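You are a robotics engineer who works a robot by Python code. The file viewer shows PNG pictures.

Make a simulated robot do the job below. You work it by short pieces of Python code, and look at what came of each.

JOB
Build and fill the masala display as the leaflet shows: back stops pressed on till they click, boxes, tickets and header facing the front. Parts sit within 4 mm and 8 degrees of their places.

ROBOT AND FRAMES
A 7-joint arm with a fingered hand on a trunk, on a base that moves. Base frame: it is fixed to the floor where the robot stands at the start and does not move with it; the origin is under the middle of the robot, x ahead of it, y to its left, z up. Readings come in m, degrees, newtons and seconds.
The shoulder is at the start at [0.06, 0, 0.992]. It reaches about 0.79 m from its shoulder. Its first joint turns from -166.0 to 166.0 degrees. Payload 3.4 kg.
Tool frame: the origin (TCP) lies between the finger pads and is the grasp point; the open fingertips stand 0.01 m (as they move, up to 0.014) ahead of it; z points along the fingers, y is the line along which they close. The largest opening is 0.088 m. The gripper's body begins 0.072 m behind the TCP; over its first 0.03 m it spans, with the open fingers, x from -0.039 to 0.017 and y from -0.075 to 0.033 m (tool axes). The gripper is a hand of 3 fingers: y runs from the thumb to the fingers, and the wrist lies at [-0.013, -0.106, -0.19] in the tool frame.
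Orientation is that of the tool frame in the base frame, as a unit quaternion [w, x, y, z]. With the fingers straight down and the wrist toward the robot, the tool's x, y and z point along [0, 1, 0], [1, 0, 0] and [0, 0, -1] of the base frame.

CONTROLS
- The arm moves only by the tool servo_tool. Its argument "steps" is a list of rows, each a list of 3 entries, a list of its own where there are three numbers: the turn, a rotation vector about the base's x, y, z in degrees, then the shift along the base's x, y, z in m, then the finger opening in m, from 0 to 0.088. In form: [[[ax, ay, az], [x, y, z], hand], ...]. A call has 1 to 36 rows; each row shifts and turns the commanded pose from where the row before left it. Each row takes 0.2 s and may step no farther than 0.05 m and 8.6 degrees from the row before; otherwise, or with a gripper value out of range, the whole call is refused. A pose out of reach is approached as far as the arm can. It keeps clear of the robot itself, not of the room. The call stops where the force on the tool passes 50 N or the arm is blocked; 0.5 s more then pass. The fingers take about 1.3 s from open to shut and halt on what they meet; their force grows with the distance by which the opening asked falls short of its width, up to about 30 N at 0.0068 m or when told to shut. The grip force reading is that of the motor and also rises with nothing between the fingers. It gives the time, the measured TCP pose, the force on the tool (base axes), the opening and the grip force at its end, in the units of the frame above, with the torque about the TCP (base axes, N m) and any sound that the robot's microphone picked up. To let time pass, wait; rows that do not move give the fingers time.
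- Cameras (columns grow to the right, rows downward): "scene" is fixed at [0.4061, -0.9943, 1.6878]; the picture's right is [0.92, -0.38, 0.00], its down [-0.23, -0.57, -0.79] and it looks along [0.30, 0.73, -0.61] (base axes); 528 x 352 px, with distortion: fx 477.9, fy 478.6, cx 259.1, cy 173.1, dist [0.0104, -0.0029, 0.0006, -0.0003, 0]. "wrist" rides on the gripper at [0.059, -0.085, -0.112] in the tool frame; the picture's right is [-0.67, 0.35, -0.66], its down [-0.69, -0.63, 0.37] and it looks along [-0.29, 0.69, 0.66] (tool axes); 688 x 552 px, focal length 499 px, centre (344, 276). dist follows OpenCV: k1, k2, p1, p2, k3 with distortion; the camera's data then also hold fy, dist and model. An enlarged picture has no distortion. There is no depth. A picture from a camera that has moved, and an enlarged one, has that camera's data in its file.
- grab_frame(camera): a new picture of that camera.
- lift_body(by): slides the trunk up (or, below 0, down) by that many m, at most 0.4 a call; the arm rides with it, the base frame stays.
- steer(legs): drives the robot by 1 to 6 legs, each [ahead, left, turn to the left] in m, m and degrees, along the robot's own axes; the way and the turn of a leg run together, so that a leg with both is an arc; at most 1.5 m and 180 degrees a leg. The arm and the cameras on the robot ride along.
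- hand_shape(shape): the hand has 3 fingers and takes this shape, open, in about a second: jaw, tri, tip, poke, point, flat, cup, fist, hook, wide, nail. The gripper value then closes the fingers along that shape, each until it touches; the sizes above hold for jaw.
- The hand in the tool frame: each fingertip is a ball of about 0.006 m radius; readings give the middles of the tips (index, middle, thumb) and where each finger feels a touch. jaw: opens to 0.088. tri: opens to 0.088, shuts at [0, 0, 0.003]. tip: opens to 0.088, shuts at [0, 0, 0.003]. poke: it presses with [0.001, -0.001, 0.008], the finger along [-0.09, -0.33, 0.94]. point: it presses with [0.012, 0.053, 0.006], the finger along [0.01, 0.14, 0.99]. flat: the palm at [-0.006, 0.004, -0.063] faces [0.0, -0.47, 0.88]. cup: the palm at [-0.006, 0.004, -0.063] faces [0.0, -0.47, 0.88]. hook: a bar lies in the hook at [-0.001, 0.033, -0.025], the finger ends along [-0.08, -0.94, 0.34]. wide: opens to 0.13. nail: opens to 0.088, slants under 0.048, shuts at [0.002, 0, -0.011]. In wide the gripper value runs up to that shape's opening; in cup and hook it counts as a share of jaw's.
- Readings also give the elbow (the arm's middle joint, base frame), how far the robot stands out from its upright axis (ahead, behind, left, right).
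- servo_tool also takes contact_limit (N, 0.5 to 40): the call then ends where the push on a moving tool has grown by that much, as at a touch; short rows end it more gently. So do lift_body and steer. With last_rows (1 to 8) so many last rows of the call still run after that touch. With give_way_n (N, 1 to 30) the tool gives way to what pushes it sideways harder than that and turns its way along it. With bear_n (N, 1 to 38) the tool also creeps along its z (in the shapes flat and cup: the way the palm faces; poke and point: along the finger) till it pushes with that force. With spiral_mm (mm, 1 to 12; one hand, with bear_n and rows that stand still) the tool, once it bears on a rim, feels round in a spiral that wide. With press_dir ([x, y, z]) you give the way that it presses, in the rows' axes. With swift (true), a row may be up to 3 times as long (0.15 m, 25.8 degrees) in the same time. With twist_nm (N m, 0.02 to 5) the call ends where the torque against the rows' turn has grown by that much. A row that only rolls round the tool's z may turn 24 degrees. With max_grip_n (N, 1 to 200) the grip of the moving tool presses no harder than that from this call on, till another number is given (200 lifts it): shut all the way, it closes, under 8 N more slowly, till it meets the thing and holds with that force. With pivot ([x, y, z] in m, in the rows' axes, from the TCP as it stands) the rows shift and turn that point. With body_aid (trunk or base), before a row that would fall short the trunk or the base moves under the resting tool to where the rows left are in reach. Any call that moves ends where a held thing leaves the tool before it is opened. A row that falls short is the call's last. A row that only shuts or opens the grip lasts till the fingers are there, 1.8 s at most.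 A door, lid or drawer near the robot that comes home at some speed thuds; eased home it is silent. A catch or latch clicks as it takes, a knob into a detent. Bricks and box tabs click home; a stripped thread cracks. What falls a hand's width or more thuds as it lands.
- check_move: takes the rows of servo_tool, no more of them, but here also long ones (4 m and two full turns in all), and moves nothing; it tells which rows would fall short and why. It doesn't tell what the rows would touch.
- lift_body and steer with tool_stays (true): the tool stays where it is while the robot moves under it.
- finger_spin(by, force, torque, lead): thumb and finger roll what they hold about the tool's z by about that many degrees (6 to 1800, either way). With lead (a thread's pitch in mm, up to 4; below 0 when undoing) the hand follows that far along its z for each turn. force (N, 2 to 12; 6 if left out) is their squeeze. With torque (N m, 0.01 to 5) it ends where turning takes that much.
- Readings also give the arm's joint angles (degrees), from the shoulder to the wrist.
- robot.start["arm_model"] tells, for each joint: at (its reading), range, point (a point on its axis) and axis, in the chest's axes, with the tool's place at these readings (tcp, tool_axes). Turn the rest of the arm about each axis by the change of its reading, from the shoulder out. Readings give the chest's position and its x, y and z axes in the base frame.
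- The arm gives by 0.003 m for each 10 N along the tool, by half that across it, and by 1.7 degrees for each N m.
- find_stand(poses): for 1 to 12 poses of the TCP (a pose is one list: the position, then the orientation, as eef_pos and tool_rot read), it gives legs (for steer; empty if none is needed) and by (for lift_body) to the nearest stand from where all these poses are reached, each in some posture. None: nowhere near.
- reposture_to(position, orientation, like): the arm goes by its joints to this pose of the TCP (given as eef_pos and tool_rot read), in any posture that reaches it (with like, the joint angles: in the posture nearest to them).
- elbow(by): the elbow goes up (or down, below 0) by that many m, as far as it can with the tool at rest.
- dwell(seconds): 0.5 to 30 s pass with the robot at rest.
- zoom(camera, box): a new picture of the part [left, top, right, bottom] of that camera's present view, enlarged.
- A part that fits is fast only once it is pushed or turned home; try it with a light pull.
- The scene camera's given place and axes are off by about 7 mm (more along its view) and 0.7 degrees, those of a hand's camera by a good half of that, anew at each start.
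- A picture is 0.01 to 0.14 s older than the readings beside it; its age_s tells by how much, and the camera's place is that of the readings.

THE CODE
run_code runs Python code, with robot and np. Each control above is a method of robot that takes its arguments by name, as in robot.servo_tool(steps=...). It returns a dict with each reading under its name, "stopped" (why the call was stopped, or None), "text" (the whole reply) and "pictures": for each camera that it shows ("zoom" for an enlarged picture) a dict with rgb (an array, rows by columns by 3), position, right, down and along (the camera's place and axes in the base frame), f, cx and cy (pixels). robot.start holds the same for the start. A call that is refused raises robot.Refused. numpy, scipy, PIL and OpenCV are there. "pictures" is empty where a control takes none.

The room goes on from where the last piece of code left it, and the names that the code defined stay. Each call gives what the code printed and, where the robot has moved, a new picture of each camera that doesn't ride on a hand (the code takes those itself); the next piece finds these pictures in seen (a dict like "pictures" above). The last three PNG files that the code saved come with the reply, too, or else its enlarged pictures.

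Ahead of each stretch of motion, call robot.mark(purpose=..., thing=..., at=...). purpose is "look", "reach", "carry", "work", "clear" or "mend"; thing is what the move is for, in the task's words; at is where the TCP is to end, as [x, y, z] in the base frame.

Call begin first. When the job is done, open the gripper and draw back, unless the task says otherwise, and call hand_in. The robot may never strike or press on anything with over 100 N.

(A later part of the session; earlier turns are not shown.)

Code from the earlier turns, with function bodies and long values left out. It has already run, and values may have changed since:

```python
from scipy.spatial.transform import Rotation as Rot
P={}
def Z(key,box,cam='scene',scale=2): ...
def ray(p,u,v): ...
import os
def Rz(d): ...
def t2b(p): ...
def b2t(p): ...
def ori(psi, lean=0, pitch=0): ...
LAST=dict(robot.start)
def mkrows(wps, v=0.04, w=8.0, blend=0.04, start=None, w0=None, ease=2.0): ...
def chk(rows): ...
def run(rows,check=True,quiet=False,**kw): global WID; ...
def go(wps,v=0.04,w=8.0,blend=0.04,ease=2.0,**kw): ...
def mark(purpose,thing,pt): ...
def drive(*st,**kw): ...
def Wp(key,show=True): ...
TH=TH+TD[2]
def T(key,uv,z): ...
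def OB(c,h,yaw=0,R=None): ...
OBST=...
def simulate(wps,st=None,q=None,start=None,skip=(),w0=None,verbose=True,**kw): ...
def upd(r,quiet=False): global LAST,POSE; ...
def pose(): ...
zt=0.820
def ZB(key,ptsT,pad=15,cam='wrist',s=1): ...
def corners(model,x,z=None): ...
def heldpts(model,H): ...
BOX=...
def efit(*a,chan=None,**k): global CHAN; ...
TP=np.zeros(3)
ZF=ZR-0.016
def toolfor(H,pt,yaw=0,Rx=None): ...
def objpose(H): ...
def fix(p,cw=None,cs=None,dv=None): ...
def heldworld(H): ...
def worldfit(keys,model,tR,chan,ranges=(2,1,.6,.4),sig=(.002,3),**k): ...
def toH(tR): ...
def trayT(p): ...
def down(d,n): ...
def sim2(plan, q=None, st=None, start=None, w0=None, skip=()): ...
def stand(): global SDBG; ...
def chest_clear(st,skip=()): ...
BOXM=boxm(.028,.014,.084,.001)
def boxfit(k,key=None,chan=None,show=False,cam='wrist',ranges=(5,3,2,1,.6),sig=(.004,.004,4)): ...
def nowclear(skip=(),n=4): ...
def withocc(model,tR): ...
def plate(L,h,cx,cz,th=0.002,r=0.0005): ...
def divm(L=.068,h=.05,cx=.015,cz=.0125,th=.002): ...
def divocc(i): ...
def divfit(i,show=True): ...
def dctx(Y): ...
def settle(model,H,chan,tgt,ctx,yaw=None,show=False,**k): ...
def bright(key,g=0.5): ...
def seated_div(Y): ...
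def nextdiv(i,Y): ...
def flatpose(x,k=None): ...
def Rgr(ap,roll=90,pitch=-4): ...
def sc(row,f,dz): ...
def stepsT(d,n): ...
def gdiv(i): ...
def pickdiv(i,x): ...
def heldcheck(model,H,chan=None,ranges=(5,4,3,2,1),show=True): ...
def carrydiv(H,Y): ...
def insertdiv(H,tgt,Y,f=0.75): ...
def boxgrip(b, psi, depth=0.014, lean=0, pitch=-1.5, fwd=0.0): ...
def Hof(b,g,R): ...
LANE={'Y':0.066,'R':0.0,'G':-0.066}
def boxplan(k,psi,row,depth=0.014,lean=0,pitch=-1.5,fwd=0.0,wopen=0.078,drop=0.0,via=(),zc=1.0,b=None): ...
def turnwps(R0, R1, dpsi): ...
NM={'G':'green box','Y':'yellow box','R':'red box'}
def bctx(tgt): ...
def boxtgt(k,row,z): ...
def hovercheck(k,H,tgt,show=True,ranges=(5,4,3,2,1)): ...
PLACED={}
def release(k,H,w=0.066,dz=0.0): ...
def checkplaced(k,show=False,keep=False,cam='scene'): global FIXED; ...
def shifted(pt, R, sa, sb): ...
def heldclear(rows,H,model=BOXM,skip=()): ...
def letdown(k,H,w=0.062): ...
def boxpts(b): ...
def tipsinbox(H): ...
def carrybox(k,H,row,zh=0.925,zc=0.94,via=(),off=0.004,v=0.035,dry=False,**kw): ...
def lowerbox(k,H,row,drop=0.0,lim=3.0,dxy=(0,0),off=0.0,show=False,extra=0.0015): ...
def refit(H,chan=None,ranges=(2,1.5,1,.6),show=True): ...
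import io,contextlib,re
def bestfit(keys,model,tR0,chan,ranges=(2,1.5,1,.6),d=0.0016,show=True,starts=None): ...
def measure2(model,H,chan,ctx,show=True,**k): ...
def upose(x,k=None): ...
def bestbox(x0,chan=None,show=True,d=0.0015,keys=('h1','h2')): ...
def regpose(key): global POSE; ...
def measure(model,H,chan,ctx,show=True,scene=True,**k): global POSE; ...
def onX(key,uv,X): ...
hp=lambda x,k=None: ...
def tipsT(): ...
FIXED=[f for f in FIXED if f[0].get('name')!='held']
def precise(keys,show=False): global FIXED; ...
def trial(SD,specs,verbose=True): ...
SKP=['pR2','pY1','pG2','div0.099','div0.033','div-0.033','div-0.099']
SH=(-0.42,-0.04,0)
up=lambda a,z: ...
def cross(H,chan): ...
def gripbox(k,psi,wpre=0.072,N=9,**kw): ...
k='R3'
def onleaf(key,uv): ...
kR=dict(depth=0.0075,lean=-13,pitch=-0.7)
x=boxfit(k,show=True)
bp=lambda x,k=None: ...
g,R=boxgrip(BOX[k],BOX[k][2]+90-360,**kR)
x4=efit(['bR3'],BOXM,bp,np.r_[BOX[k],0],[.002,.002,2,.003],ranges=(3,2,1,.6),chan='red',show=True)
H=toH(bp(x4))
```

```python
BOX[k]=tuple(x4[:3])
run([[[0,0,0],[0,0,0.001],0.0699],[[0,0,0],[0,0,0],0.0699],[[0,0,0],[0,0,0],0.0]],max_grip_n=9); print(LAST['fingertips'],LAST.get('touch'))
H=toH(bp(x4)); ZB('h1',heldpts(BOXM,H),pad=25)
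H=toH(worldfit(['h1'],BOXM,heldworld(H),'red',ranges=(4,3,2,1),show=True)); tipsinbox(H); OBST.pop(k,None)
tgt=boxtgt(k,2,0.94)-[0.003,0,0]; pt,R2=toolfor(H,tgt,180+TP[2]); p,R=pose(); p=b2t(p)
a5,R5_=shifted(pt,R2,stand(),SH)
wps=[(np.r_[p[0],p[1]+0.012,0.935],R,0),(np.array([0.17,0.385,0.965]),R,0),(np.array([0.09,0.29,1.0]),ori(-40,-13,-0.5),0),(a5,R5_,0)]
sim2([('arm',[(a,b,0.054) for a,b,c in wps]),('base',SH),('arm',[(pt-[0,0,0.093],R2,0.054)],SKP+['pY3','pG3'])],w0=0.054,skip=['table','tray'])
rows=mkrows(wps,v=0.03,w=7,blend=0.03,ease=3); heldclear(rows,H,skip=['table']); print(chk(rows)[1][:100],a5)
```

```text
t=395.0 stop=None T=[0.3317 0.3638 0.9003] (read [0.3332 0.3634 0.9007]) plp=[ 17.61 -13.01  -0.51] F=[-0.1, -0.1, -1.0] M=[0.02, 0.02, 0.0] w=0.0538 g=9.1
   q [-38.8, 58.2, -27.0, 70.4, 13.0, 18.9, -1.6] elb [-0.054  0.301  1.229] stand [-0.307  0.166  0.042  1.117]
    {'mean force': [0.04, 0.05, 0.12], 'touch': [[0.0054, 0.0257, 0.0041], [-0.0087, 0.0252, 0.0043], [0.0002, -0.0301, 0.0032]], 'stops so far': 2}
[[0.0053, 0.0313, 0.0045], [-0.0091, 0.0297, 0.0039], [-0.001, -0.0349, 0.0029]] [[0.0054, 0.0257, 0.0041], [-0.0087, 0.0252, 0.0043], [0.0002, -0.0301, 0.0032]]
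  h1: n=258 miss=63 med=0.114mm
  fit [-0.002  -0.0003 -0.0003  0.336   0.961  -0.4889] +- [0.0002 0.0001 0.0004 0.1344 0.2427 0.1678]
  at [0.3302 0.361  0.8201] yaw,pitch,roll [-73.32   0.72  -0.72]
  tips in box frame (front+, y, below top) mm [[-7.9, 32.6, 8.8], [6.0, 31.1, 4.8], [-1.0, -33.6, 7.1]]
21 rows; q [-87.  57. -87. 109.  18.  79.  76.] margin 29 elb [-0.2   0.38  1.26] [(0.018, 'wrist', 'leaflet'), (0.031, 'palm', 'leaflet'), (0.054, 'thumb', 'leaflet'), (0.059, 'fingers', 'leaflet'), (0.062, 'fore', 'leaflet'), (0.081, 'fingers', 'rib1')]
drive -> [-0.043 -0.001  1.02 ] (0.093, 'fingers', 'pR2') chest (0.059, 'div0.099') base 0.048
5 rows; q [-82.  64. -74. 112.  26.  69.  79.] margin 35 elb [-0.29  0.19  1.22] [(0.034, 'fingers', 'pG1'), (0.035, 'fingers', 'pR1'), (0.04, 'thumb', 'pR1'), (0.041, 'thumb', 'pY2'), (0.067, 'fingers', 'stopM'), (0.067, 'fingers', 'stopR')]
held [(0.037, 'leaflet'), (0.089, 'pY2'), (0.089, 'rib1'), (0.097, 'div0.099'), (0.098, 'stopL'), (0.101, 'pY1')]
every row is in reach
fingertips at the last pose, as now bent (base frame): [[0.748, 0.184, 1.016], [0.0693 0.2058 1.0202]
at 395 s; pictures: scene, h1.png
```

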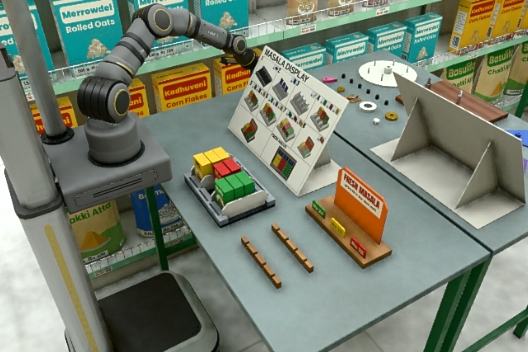

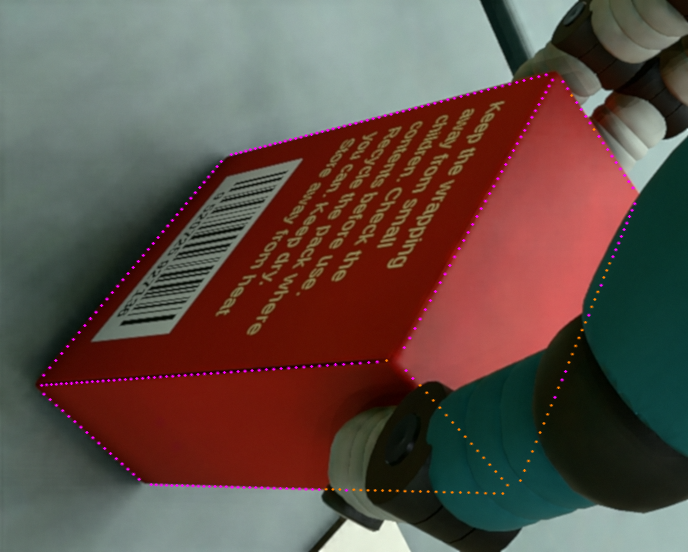

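```python
mark('carry',NM['R'],pt-[-0.003,0,0.094])
go([(p+[0,0.003,0.01],None,0)],v=0.005,ease=1)
ZB('h1',heldpts(BOXM,H),pad=25)
H=toH(worldfit(['h1'],BOXM,heldworld(H),'red',ranges=(4,3,2,1),show=True)); tipsinbox(H); print(LAST['fingertips'])
```

```text
t=396.1 stop=None T=[0.3318 0.366  0.9106] (read [0.3322 0.3659 0.9107]) plp=[ 17.58 -13.13  -0.54] F=[-0.5, 0.0, -0.7] M=[0.02, 0.01, -0.01] w=0.0496 g=8.7
   q [-39.3, 57.3, -27.5, 70.1, 12.8, 20.3, -1.4] elb [-0.053  0.302  1.232] stand [-0.308  0.166  0.042  1.117]
    {'touch': [[0.0051, 0.0242, 0.0029], [-0.0089, 0.0252, 0.0037], [0.0001, -0.0306, 0.0028]], 'stops so far': 2}
  h1: n=262 miss=59 med=0.151mm
  fit [-0.0002  0.0009 -0.      0.5352  0.3858 -0.2627] +- [0.0003 0.0002 0.0004 0.1704 0.2702 0.1846]
  at [0.3303 0.3639 0.8304] yaw,pitch,roll [-73.61   1.25  -0.8 ]
  tips in box frame (front+, y, below top) mm [[-8.2, 30.0, 7.1], [4.4, 30.2, 3.8], [-3.3, -34.8, 7.0]]
[[0.0051, 0.0291, 0.0028], [-0.0079, 0.0292, 0.0027], [0.0013, -0.0357, 0.0021]]
at 396 s; pictures: scene, h1.png
```

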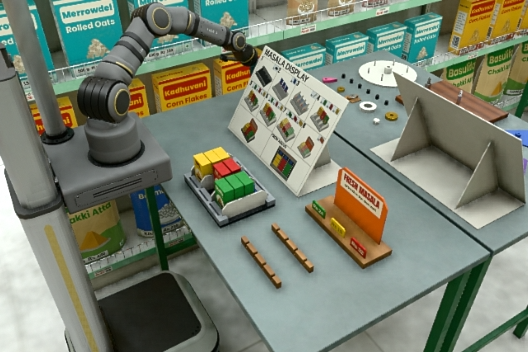

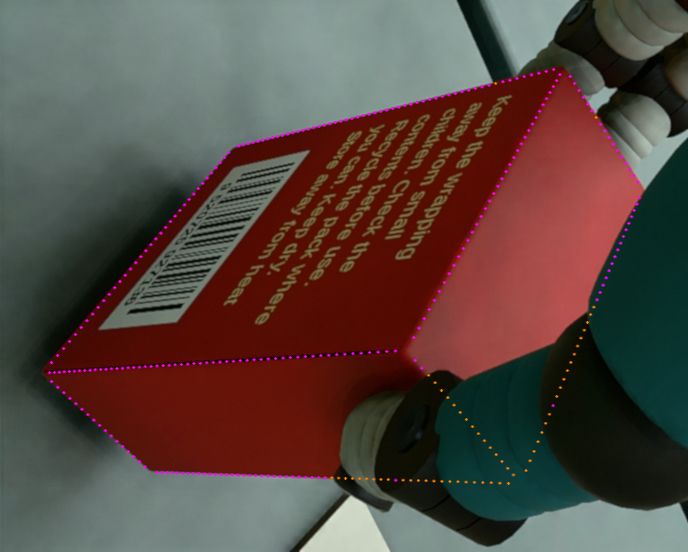

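```python
pt,R2=toolfor(H,tgt,180+TP[2]); p,R=pose(); p=b2t(p)
a5,R5_=shifted(pt,R2,stand(),SH)
wps=[(np.r_[p[0]-0.005,p[1]+0.012,0.935],R,0),(np.array([0.17,0.385,0.96]),R,0),(np.array([0.09,0.29,0.995]),ori(-40,-13,-0.5),0),(a5,R5_,0)]
rows=mkrows(wps,v=0.03,w=7,blend=0.03,ease=3)
run(rows)
H=heldcheck(BOXM,H,'red'); tipsinbox(H); print(LAST['fingertips'])
```

```text
t=402.2 stop=None T=[0.0686 0.2073 1.0193] (read [0.0697 0.2075 1.0187]) plp=[-88.66 -14.15  -1.44] F=[0.0, 0.0, -0.6] M=[0.02, -0.01, -0.01] w=0.0501 g=9.5
   q [-86.6, 58.0, -87.0, 109.0, 18.8, 79.3, 74.5] elb [-0.2    0.383  1.256] stand [-0.308  0.166  0.042  1.117]
    {'touch': [[0.0056, 0.0238, 0.0026], [-0.0092, 0.0254, 0.0028], [0.0004, -0.0302, 0.0027]], 'stops so far': 2}
  h1: n=263 miss=58 med=0.122mm
  h2: n=270 miss=51 med=0.146mm
  fit [ 0.0007  0.0002  0.0009 -0.7615  0.3691 -0.2399] +- [0.0001 0.0001 0.0001 0.1743 0.0871 0.1017]
  at [0.0664 0.208  0.94  ] yaw,pitch,roll [179.9   -0.23   0.85]
  slip mm (tool) [ 0.5  0.  -1. ] turn [-0.6 -0.5  0.4]
  tips in box frame (front+, y, below top) mm [[-6.9, 30.9, 8.3], [5.7, 31.3, 5.1], [-0.7, -33.1, 7.0]]
[[0.0051, 0.0291, 0.0028], [-0.0079, 0.0292, 0.0027], [0.0001, -0.035, 0.0019]]
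at 402 s; pictures: scene, h1.png, h2.png
```

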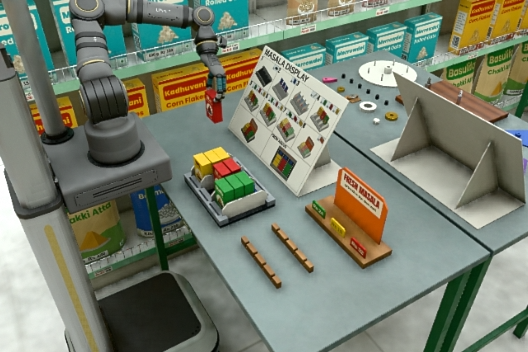

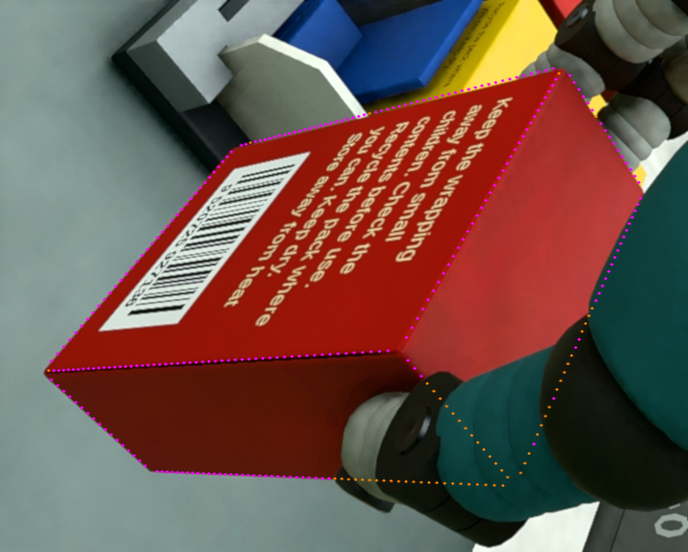

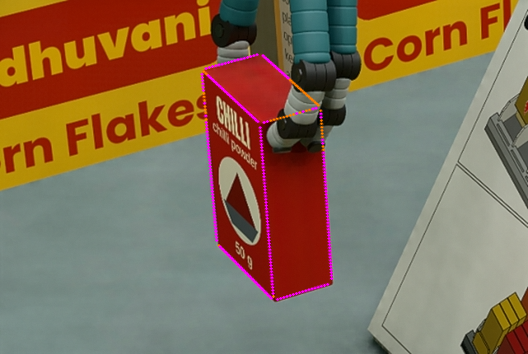

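```python
SH=(-0.452,-0.105,0)
tgt=boxtgt(k,2,0.925)-[0.003,0,0]; pt,R2=toolfor(H,tgt,180+TP[2])
sim2([('base',SH),('arm',[(pt+[0,0,0.012],R2,0.054),(pt-[0,0,0.08],R2,0.054)],SKP+['pY3','pG3'])],w0=0.054,skip=['table','tray'])
drive(SH); print(LAST.get('touch'))
go([(pt+[0,0,0.012],R2,0),(pt,R2,0)],v=0.02,ease=1.5,blend=0.01)
H=hovercheck(k,H,tgt); tipsinbox(H); a,b=cross(H,'red')
```

```text
drive -> [-0.076 -0.064  1.019] (0.092, 'fingers', 'pG2') chest (0.06, 'div0.099') base 0.049
6 rows; q [-79.  69. -72.  96.  29.  79.  84.] margin 29 elb [-0.31  0.13  1.2 ] [(0.034, 'fingers', 'pG1'), (0.036, 'fingers', 'pR1'), (0.041, 'thumb', 'pR1'), (0.042, 'thumb', 'pY2'), (0.067, 'fingers', 'stopM'), (0.067, 'fingers', 'stopR')]
t=404.5 stop=None T=[-0.0698 -0.0594  1.0195] (read [-0.0692 -0.0591  1.0184]) plp=[-88.43 -14.25  -1.41] F=[0.2, 0.1, 0.1] M=[0.01, -0.02, 0.01] w=0.0502 g=9.2
   q [-86.6, 58.0, -87.0, 109.0, 18.8, 79.3, 74.5] elb [-0.337  0.118  1.255] stand [-0.445 -0.1    0.136  1.118]
    {'touch': [[0.0051, 0.0261, 0.0035], [-0.0093, 0.0256, 0.0026], [0.0012, -0.0297, 0.0029]], 'stops so far': 2}
[[0.0051, 0.0261, 0.0035], [-0.0093, 0.0256, 0.0026], [0.0012, -0.0297, 0.0029]]
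t=406.2 stop=None T=[-0.0428 -0.0008  1.0045] (read [-0.0434 -0.0002  1.0057]) plp=[-88.51 -13.77  -0.48] F=[0.2, -0.5, -0.7] M=[-0.01, -0.01, -0.03] w=0.0504 g=9.0
   q [-82.3, 61.3, -80.6, 96.6, 22.7, 85.7, 80.7] elb [-0.321  0.123  1.239] stand [-0.444 -0.099  0.133  1.118]
    {'touch': [[0.0055, 0.0242, 0.0027], [-0.0097, 0.0249, 0.0028], [-0.0003, -0.0298, 0.0034]], 'stops so far': 2}
  reg h4: n=64 med=0.067mm  reg h1: n=33 med=0.071mm dv [ 0.1489  0.0808 -0.2705] [-0.0032  0.0029 -0.0069]
  h1: n=257 miss=64 med=0.079mm
  h2: n=271 miss=50 med=0.114mm
  fit [-0.0016 -0.0007 -0.0004 -0.4149  0.5363 -0.3195] +- [0.0001 0.0001 0.0001 0.1726 0.0824 0.0859]
  at [-0.0463  0.001   0.9251] yaw,pitch,roll [179.74  -0.48   0.17]
err [0.31 0.52 0.12] yaw -0.26 pitch,roll [-0.48  0.17] slip [-1.6  0.4  0.8]
  tips in box frame (front+, y, below top) mm [[-8.0, 30.8, 8.1], [6.9, 31.9, 5.4], [-1.4, -33.6, 7.4]]
  h1: n=254 miss=67 med=0.062mm
  fit [-0.0001 -0.0001 -0.0006  0.4742 -0.2488  0.3145] +- [0.0001 0.0001 0.0003 0.1293 0.0762 0.1013]
  at [-0.0463  0.0009  0.9245] yaw,pitch,roll [-179.95   -0.16   -0.26]
  h2: n=269 miss=52 med=0.067mm
  fit [-0.0002 -0.0007  0.0001 -0.6381  0.1639 -0.0265] +- [0.0003 0.0014 0.001  0.2663 0.0861 0.1053]
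  at [-0.0466  0.0003  0.9253] yaw,pitch,roll [179.7   -0.74   0.78]
at 406 s; pictures: scene, h4.png, h1.png, h2.png
```

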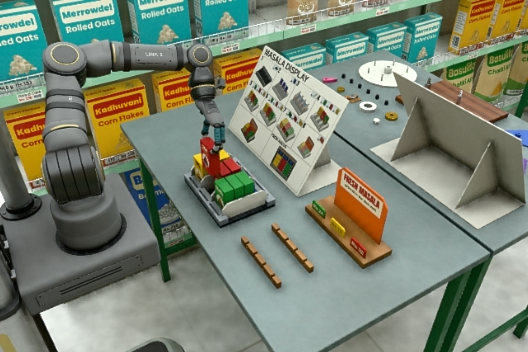

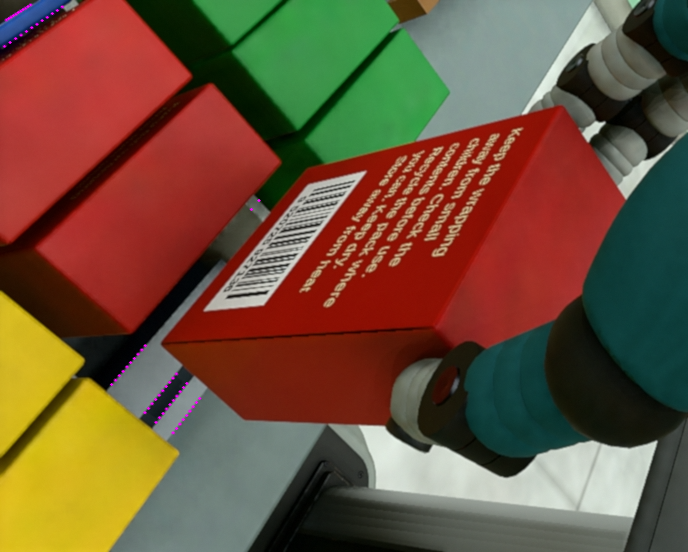

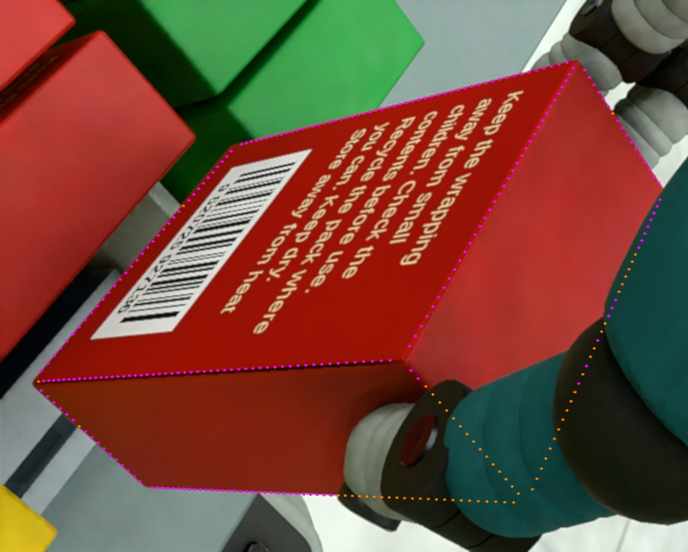

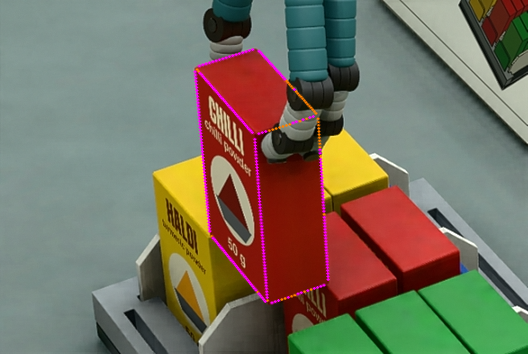

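```python
for kk in ('Y2','Y1','Y3','G1','G2','G3','R1'):
    s=io.StringIO()
    with contextlib.redirect_stdout(s):
        if kk in('G1','G2','G3','R1','Y3'): 
            FIXED.append((dict(BOXM,ref=False,name='held'),*heldworld(H))); checkplaced(kk); FIXED=[f for f in FIXED if f[0].get('name')!='held']
    print(kk,PLACED[kk])
PC={'Y2':(0.0156,0.0669,180.6),'Y1':(-0.0134,0.0657,181.0),'Y3':(-0.0434,0.0669,181.1),'G1':(0.0162,-0.0662,180.9),'G2':(-0.0129,-0.0657,179.9),'G3':(-0.0433,-0.0655,180.7),'R1':(0.0155,0.0033,180.3),'R2':(-0.0156,0.0004,180.6)}
def setplaced(kk,b,ref=True):
    global FIXED
    PLACED[kk]=np.array(b); OBST['p'+kk]=OB([b[0],b[1],ZF+.042],[.014,.028,.042],b[2])
    FIXED=[f for f in FIXED if f[0].get('name')!=kk]+[(dict(BOXM,ref=ref,name=kk),t2b([b[0],b[1],ZF+0.0008]),Rz(TH+b[2]))]
for kk,b in PC.items(): setplaced(kk,b)
H=lowerbox(k,H,2,drop=0.021,dxy=(-0.0025,0),show=True); tipsT()
```

```text
Y2 [  0.0163   0.0682 180.5545]
Y1 [ -0.0128   0.0669 180.9812]
Y3 [ -0.0428   0.0684 181.0685]
G1 [  0.0167  -0.0651 180.7704]
G2 [ -0.0125  -0.0643 179.7962]
G3 [ -0.0426  -0.0643 180.9315]
R1 [  0.0165   0.0048 180.9724]
t=409.9 stop=None T=[-0.0434 -0.0023  0.9325] (read [-0.044  -0.0016  0.9336]) plp=[-88.42 -13.26  -0.4 ] F=[-0.3, -0.1, -0.3] M=[0.0, 0.01, -0.02] w=0.0504 g=9.0
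   q [-80.5, 66.6, -72.9, 99.6, 28.2, 77.2, 84.1] elb [-0.313  0.131  1.212] stand [-0.444 -0.1    0.133  1.118]
    {'touch': [[0.0052, 0.0248, 0.0025], [-0.0093, 0.025, 0.0027], [-0.0003, -0.0299, 0.0033]], 'stops so far': 2}
  reg h4: n=480 med=0.163mm  reg h1: n=183 med=0.163mm dv [-0.5506  1.3001  0.3461] [0.2766 0.1093 0.0398]
  h1: n=100 miss=61 med=0.165mm
  h2: n=190 miss=52 med=0.102mm
  fit [-0.0001 -0.0003  0.0005 -0.6204  0.3593 -0.0396] +- [0.0001 0.0004 0.0001 0.3591 0.1202 0.1168]
  at [-0.0467 -0.001   0.8527] yaw,pitch,roll [179.97  -0.35   0.87]
err [-0.61 -1.43  0.58] yaw -0.03 pitch,roll [-0.35  0.87] slip [-0.2  0.2 -0.4]
  tips in box frame (front+, y, below top) mm [[-7.5, 31.3, 8.8], [7.4, 32.4, 6.2], [-0.9, -33.1, 7.6]]
  tips T [[-0.0387, -0.0312, 0.9284], [-0.0536, -0.0322, 0.931], [-0.0453, 0.0333, 0.9286]]
at 410 s; pictures: scene, h4.png, h2.png
```

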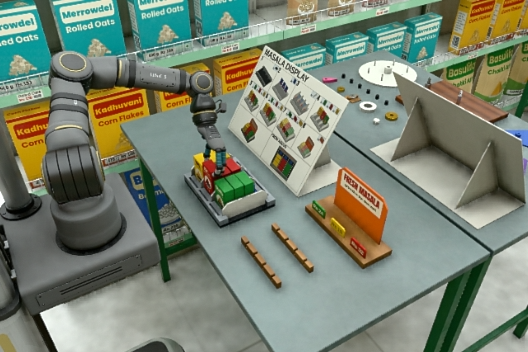

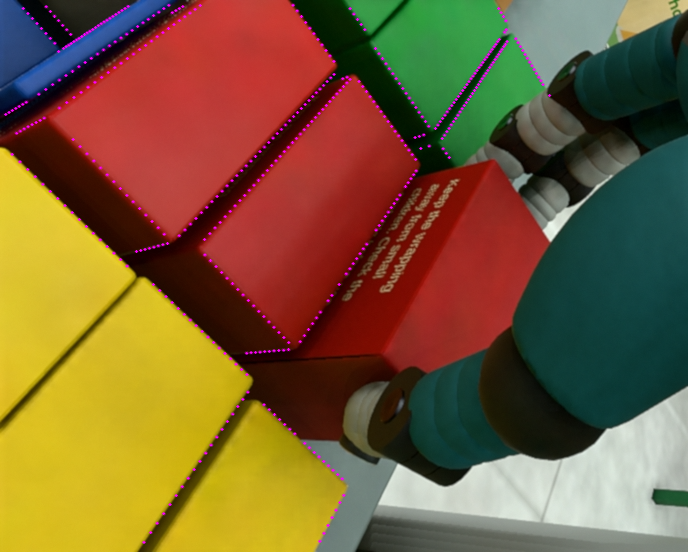

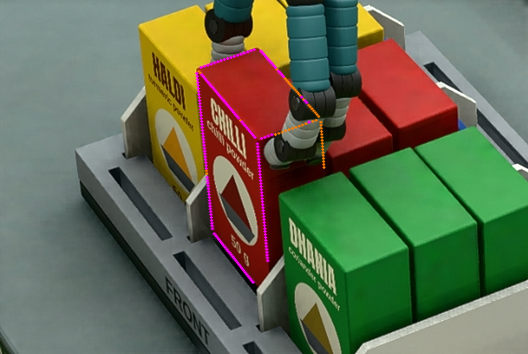

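```python
t,R=pose(); o,e=objpose(H)
pt,R2=toolfor(H,np.array([-0.0430,0.0003,o[2]]),Rx=upose([0,0,180,0,0.5,0.1])[1])
rw=np.degrees(Rot.from_matrix(R2@R.T).as_rotvec()); d=t2b(pt)-t; d[2]=-0.001; print(rw,d)
run([[(rw/2).tolist(),(d/2).tolist(),0]]*2+down(0.0055,2),check=False,contact_limit=3)
H=hovercheck(k,H,boxtgt(k,2,ZF+0.015),ranges=(2,1.5,1)); os.remove('h1.png'); tipsT(); print(LAST['fingertips'])
```

```text
[ 0.8911 -0.7183  0.0319] [ 0.0024  0.0006 -0.001 ]
t=411.0 stop=None T=[-0.041  -0.0007  0.9261] (read [-0.0407 -0.0015  0.927 ]) plp=[-88.44 -12.66   0.18] F=[0.6, 0.0, -0.1] M=[0.02, -0.03, 0.0] w=0.0504 g=9.1
   q [-80.2, 67.8, -72.8, 99.5, 30.0, 76.5, 83.7] elb [-0.311  0.136  1.206] stand [-0.444 -0.1    0.133  1.117]
    {'touch': [[0.0057, 0.0258, 0.0035], [-0.0092, 0.0253, 0.0032], [0.0, -0.0297, 0.003]], 'stops so far': 2}
  reg h4: n=475 med=0.168mm  reg h1: n=148 med=0.111mm dv [0.1666 0.6129 0.2935] [ 0.1134 -0.0958  0.1688]
  h1: n=82 miss=60 med=0.187mm
  h2: n=174 miss=53 med=0.070mm
  fit [-0.0008 -0.0007 -0.0001 -0.4328  0.5274  0.3688] +- [0.0001 0.0004 0.0001 0.3021 0.121  0.1179]
  at [-0.0439  0.0009  0.8464] yaw,pitch,roll [-179.85   -0.2     0.42]
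err [-0.34  0.46  0.27] yaw 0.15 pitch,roll [-0.2   0.42] slip [-0.9  0.6  0.3]
  tips T [[-0.0361, -0.0297, 0.9218], [-0.051, -0.0307, 0.9243], [-0.0425, 0.0347, 0.9229]]
[[0.0051, 0.0291, 0.0028], [-0.01, 0.0297, 0.0036], [0.0004, -0.0355, 0.0029]]
at 411 s; pictures: scene, h4.png, h2.png
```

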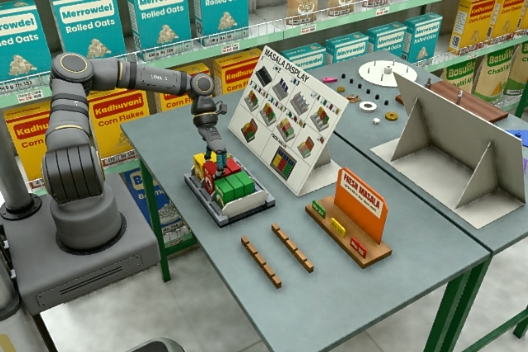

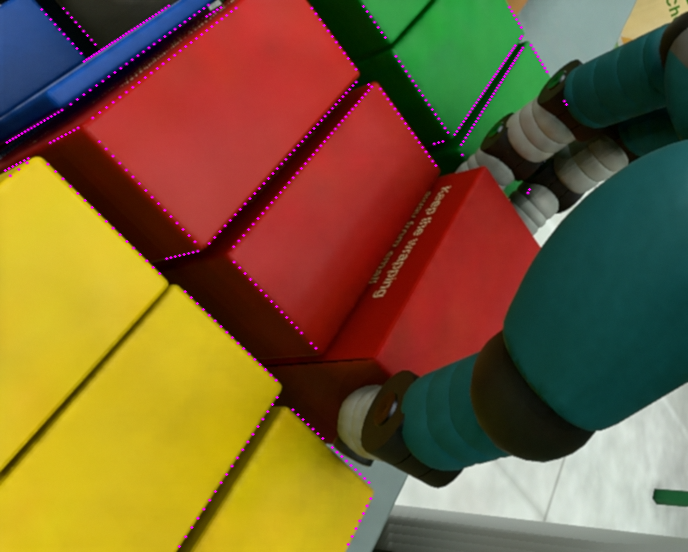

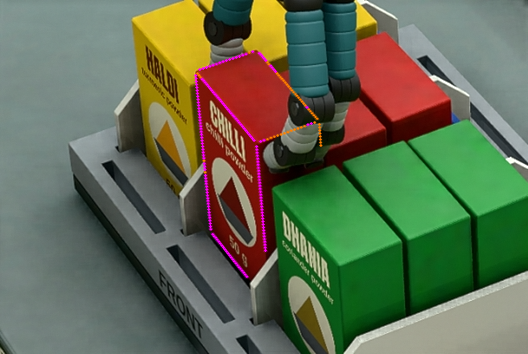

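```python
letdown(k,H,0.067)
checkplaced('R3')
precise(['R3','R2','R1'],True)
```

```text
t=412.5 stop=None T=[-0.0423 -0.0019  0.9666] (read [-0.0413 -0.0012  0.9669]) plp=[-88.43 -12.53   0.21] F=[-0.3, -0.5, 0.2] M=[-0.01, -0.03, 0.04] w=0.0718 g=0.0
   q [-81.9, 63.8, -77.0, 99.2, 26.3, 80.1, 82.4] elb [-0.318  0.128  1.228] stand [-0.444 -0.1    0.133  1.117]
    {'stops so far': 2}
  pR3: n=139 miss=4 med=0.070mm
  fit [ -0.0433   0.0027 180.0716] +- [0.0001 0.0002 0.1505]
  reg m0: n=964 med=0.158mm dv [-0.339   0.6172 -0.3586] [ 0.1447 -0.0627  0.0588]
R3
  mR3: n=88 miss=1 med=0.116mm
  sR3: n=138 miss=8 med=0.146mm
  fit [ -0.044    0.0013 180.1221] +- [0.0001 0.0001 0.1222]
R2
  mR2: n=72 miss=3 med=0.062mm
  sR2: n=53 miss=19 med=0.298mm
  fit [ -0.0157   0.0003 181.1972] +- [0.0001 0.0001 0.2132]
R1
  mR1: n=132 miss=18 med=0.078mm
  sR1: n=93 miss=18 med=0.335mm
  fit [  0.0155   0.0034 181.2241] +- [0.     0.0001 0.1377]
at 412 s; pictures: scene, mR3.png, mR2.png, mR1.png
```

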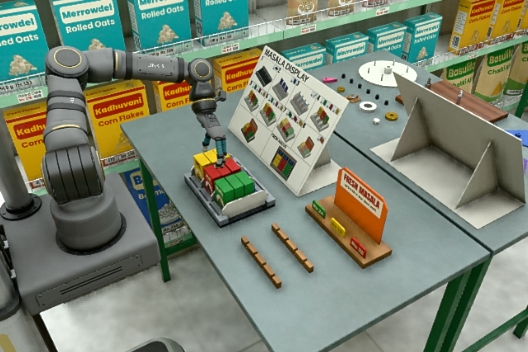

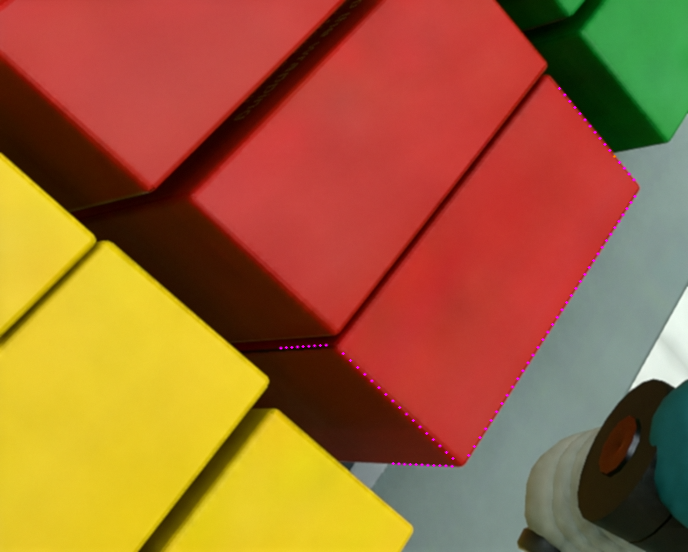

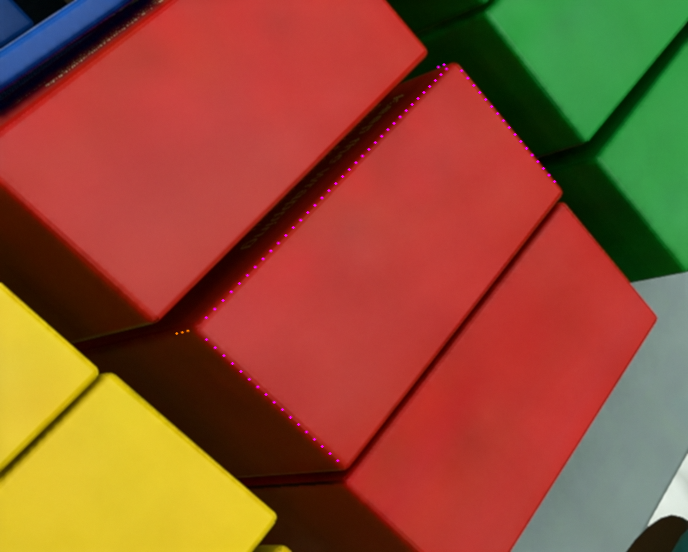

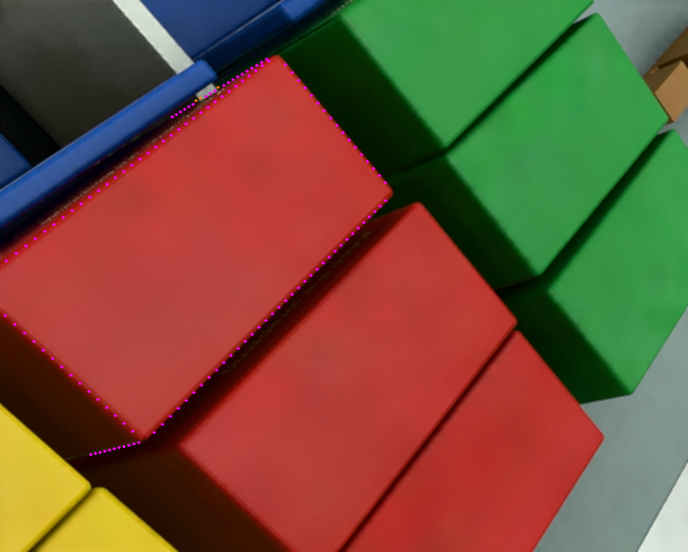

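```python
for kk in ('R3','R2','R1'): setplaced(kk,PLACED[kk])
ZB('tY',np.array([[0.15,-0.325,0.83],[0.17,-0.255,0.875],[0.15,-0.255,0.83],[0.17,-0.325,0.875]]),1,cam='scene',s=2)
ZB('tR',np.array([[0.15,-0.405,0.83],[0.17,-0.335,0.875],[0.15,-0.335,0.83],[0.17,-0.405,0.875]]),1,cam='scene',s=2)
Z('lf',[228,100,290,145],scale=2)
```

```text
at 412 s; pictures: tY.png, tR.png, lf.png
```

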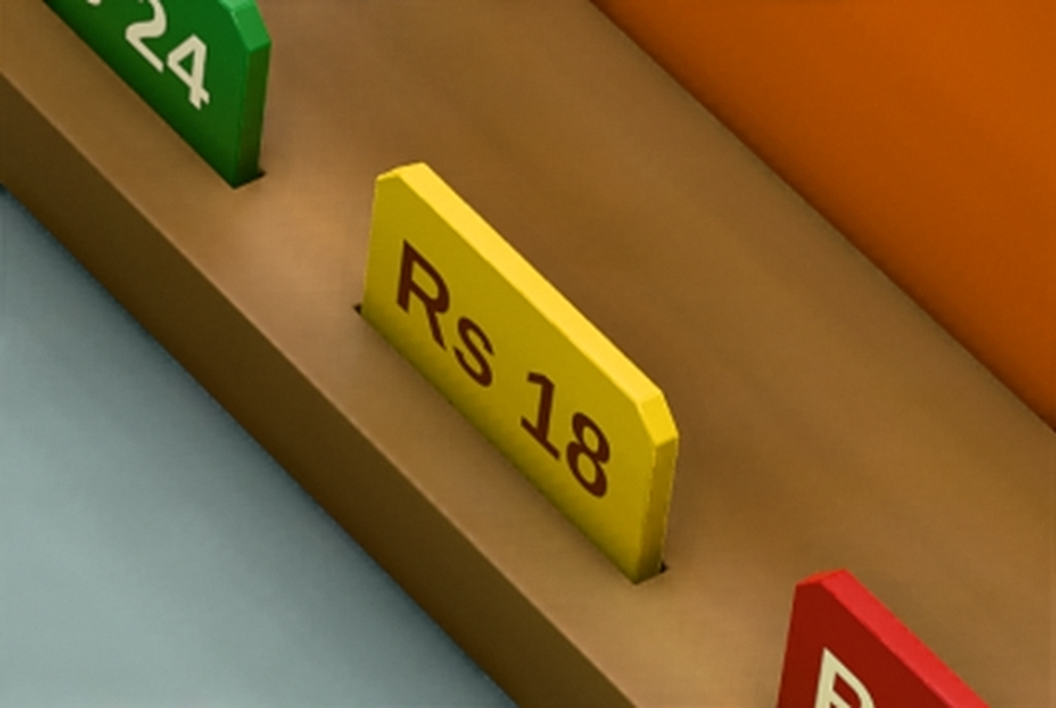

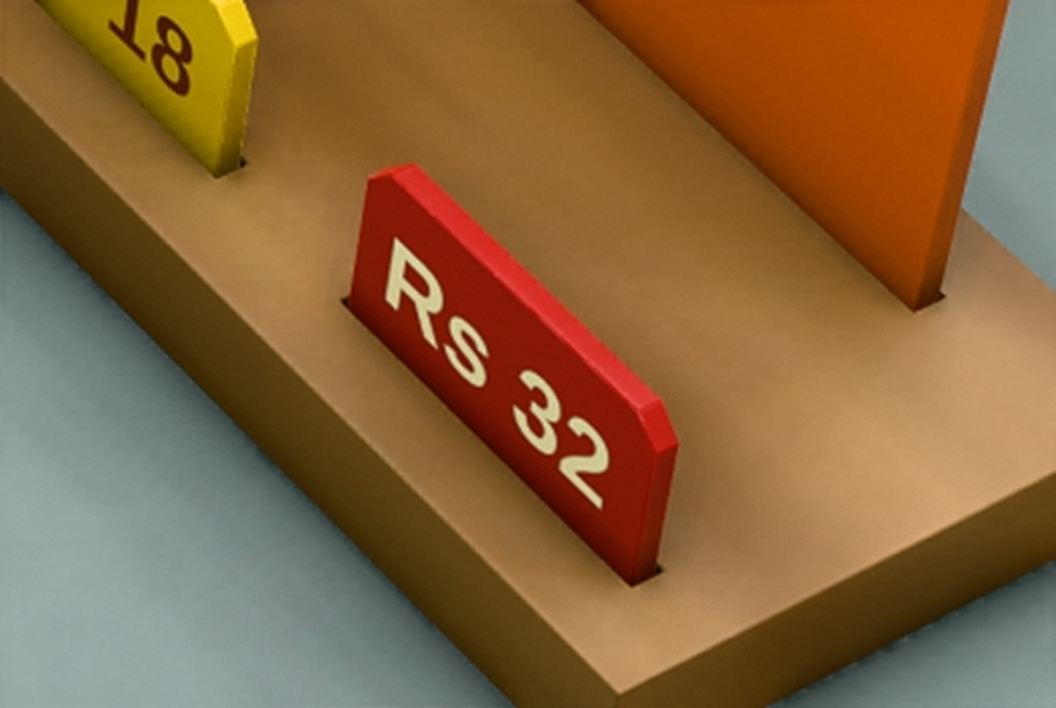

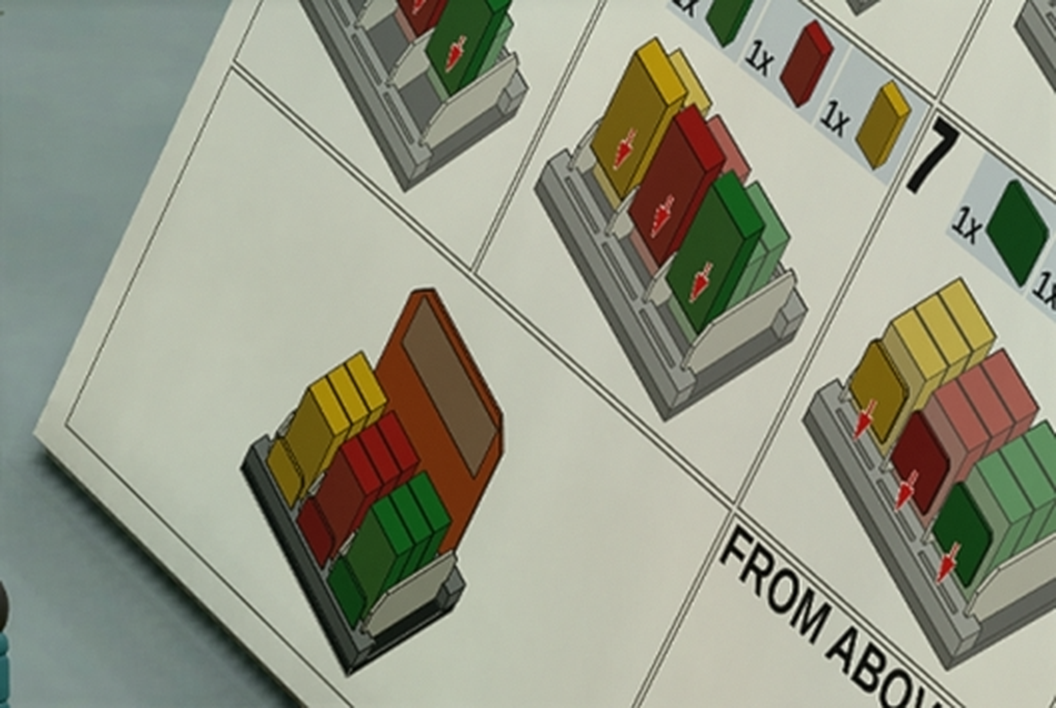

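```python
for key,base,tops in (('tY',[(361,312),(636,583),(664,567)],[(376,180),(401,170),(643,403),(656,445)]),('tR',[(348,305),(630,585),(658,570)],[(368,180),(395,171),(641,411),(656,454)])):
    B=[T(key,uv,0.836) for uv in base]; print(key,B); Xf=(B[0][0]+B[1][0])/2
    for uv in tops: print('   ',onX(key,uv,Xf))
print('header base',T('tR',(914,310),0.836),T('tR',(942,296),0.836))
Z('ic',[280,106,306,124],scale=2)
```

```text
tY [array([ 0.1588, -0.2621,  0.836 ]), array([ 0.1588, -0.3161,  0.836 ]), array([ 0.1633, -0.3158,  0.836 ])]
    [ 0.1588 -0.262   0.8582]
    [ 0.1588 -0.2663  0.8633]
    [ 0.1588 -0.313   0.8634]
    [ 0.1588 -0.3162  0.8591]
tR [array([ 0.1589, -0.3421,  0.836 ]), array([ 0.1587, -0.3961,  0.836 ]), array([ 0.1632, -0.3959,  0.836 ])]
    [ 0.1588 -0.3423  0.8583]
    [ 0.1588 -0.3466  0.8636]
    [ 0.1588 -0.3926  0.8632]
    [ 0.1588 -0.3962  0.8591]
header base [ 0.219 -0.379  0.836] [ 0.2236 -0.379   0.836 ]
at 412 s; pictures: ic.png
```

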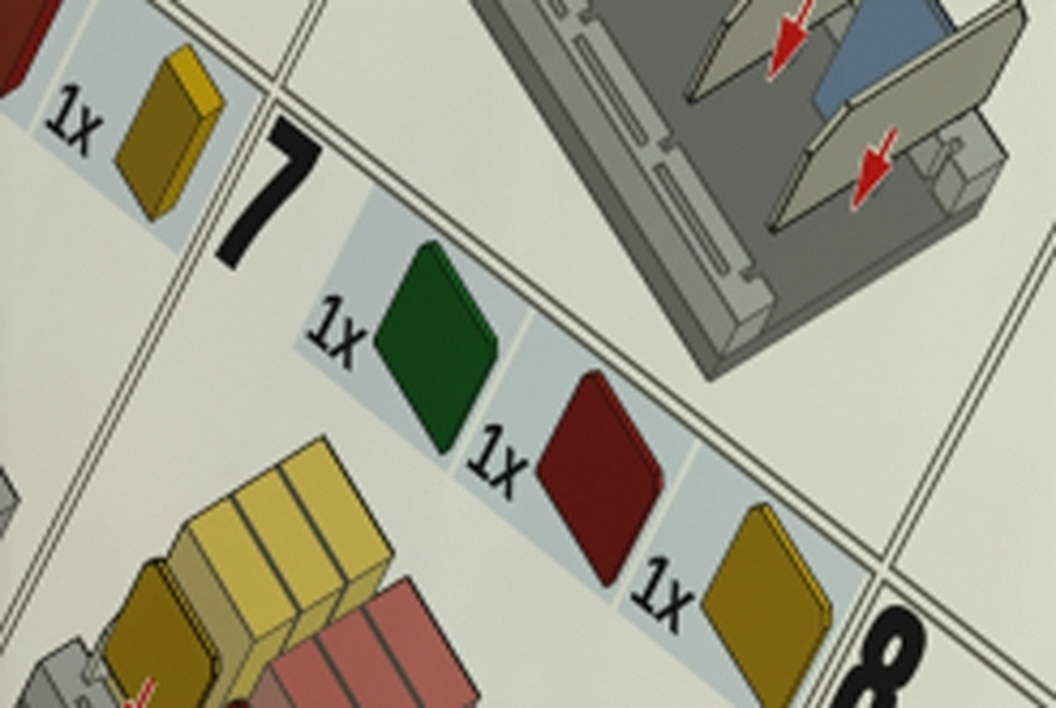

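```python
TK={'G':(0.1608,-0.2091),'Y':(0.1608,-0.2891),'R':(0.1608,-0.3691)}; ZTT=0.8635
OBST.pop('tickets',None)
for c_,b in TK.items(): OBST['t'+c_]=OB([b[0],b[1],0.85],[0.002,0.027,0.0135])
OBST['chest']=OB([stand()[0]+0.04,stand()[1]+0.035,0.93],[0.143,0.152,0.05],stand()[2])
LT=18; RT=ori(-90,LT,-1)
def tkgrip(b,depth=0.011,R=None):
    R=RT if R is None else R
    return np.array([b[0],b[1],ZTT-depth])-(Rz(-TH)@R)@np.array([0,0,0.003])
plan=[]; last=b2t(pose()[0])
for c_ in 'GYR':
    g=tkgrip(TK[c_]); pt=g-[TK[c_][0],TK[c_][1],0]+trayT((-0.076,LANE[c_],0.011 if c_!='R' else 0.022))
    plan+=[('arm',[(np.r_[last[0]-0.005,last[1],0.965],None,0.064),(np.r_[g[0]-0.01,g[1],0.95],RT,0.066),(g+[0,0,0.03],RT,0.066),(g,RT,0.066)],['t'+c_]),
           ('arm',[(g+[0,0,0.04],RT,0.052),(np.array([0.0,-0.2,0.93]),RT,0.052),(np.array([-0.095,-0.13,0.93]),RT,0.052),(np.r_[pt[0]-0.012,pt[1],0.925],RT,0.052),(pt+[0,0,0.02],RT,0.052),(pt,RT,0.052)],['t'+c_])]
    last=pt
_=sim2(plan,skip=['table','tray'])
```

```text
12 rows; q [-40.  83. -67.  80.  42.  37.  83.] margin 35 elb [-0.17  0.04  1.14] [(0.004, 'fingers', 'tY'), (0.005, 'fingers', 'tstand'), (0.007, 'thumb', 'tstand'), (0.031, 'cam', 'leaflet'), (0.033, 'thumb', 'pG1'), (0.035, 'fingers', 'pG1')]
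13 rows; q [-101.   72.  -69.  135.   48.   36.   96.] margin 2 elb [-0.4   0.15  1.19] [(-0.005, 'fingers', 'div-0.099'), (0.001, 'thumb', 'div-0.033'), (0.007, 'fingers', 'pG3'), (0.009, 'fingers', 'tY'), (0.011, 'thumb', 'pG3'), (0.012, 'thumb', 'pR3')]
15 rows; q [-28.  80. -63.  78.  42.  31.  75.] margin 9 elb [-0.14 -0.    1.15] [(-0.004, 'fingers', 'div-0.099'), (0.001, 'thumb', 'div-0.033'), (0.004, 'fingers', 'tR'), (0.004, 'thumb', 'tG'), (0.005, 'fingers', 'tstand'), (0.007, 'fingers', 'pG3')]
17 rows; q [-109.   80.  -71.  114.   43.   59.  115.] margin 2 elb [-0.44  0.15  1.15] [(-0.005, 'fingers', 'div0.033'), (0.001, 'thumb', 'div0.099'), (0.006, 'fingers', 'pR3'), (0.007, 'fingers', 'pY3'), (0.007, 'thumb', 'tG'), (0.009, 'fingers', 'tR')]
19 rows; q [-14.  80. -60.  70.  41.  29.  67.] margin 24 elb [-0.12 -0.06  1.15] [(-0.004, 'fingers', 'div0.033'), (0.001, 'thumb', 'div0.099'), (0.004, 'thumb', 'tY'), (0.005, 'fingers', 'tstand'), (0.006, 'fingers', 'pR3'), (0.007, 'thumb', 'tstand')]
16 rows; q [-108.   75.  -72.  126.   43.   49.  106.] margin 2 elb [-0.43  0.15  1.17] [(-0.005, 'fingers', 'div-0.033'), (0.001, 'thumb', 'div0.033'), (0.006, 'fingers', 'pR3'), (0.007, 'fingers', 'pG3'), (0.008, 'thumb', 'tY'), (0.011, 'thumb', 'pR3')]
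at 412 s; pictures: none, as the robot has not moved
```

```python
c_='G'; g=tkgrip(TK[c_])
mark('reach','green ticket',g)
upd(robot.hand_shape(shape='tip')); WID=0.088; print(LAST['fingertips'])
p=b2t(pose()[0])
wps=[(np.array([0.06,-0.15,0.965]),ori(-90,10,-1),0.072),(np.r_[g[0]-0.008,g[1],0.93],RT,0.066),(g+[0,0,0.03],RT,0.066)]
simulate(wps,skip=['table'],blend=0.03)
go(wps,blend=0.03); print(LAST['fingertips'])
Wp('w')
ZB('hs',np.array([[0.12,-0.26,0.84],[0.2,-0.16,0.95],[0.12,-0.16,0.84],[0.2,-0.26,0.95]]),2,cam='scene',s=2)
```

```text
t=413.4 stop=None T=[-0.0422 -0.0021  0.9664] (read [-0.0412 -0.0014  0.9666]) plp=[-88.46 -12.58   0.15] F=[0.6, -0.3, 0.2] M=[0.0, 0.01, 0.02] w=0.0854 g=0.0
   q [-81.8, 63.9, -77.0, 99.2, 26.3, 80.2, 82.4] elb [-0.318  0.128  1.228] stand [-0.444 -0.1    0.133  1.117]
    {'stops so far': 2}
[[-0.0006, 0.0472, 0.0029], [-0.0072, -0.0032, -0.0349], [0.0003, -0.0499, 0.0011]]
11 rows; q [-41.  79. -68.  82.  41.  39.  81.] margin 37 elb [-0.17  0.05  1.16] [(0.014, 'fingers', 'tG'), (0.014, 'thumb', 'tG'), (0.015, 'fingers', 'tY'), (0.035, 'fingers', 'tstand'), (0.037, 'thumb', 'tstand'), (0.039, 'fingers', 'pG2')]
t=416.2 stop=None T=[ 0.1601 -0.2098  0.8847] (read [ 0.1604 -0.2095  0.8851]) plp=[-90.04  17.93  -0.79] F=[-0.4, 0.0, -0.5] M=[-0.04, 0.04, 0.01] w=0.067 g=0.0
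   q [-40.8, 78.2, -67.4, 81.7, 39.6, 38.7, 81.7] elb [-0.169  0.042  1.156] stand [-0.444 -0.1    0.131  1.117]
    {'stops so far': 2}
[[-0.0003, 0.0402, 0.0042], [-0.0081, -0.0024, -0.0406], [-0.0001, -0.0388, 0.0024]]
at 416 s; pictures: scene, w.png, hs.png
```

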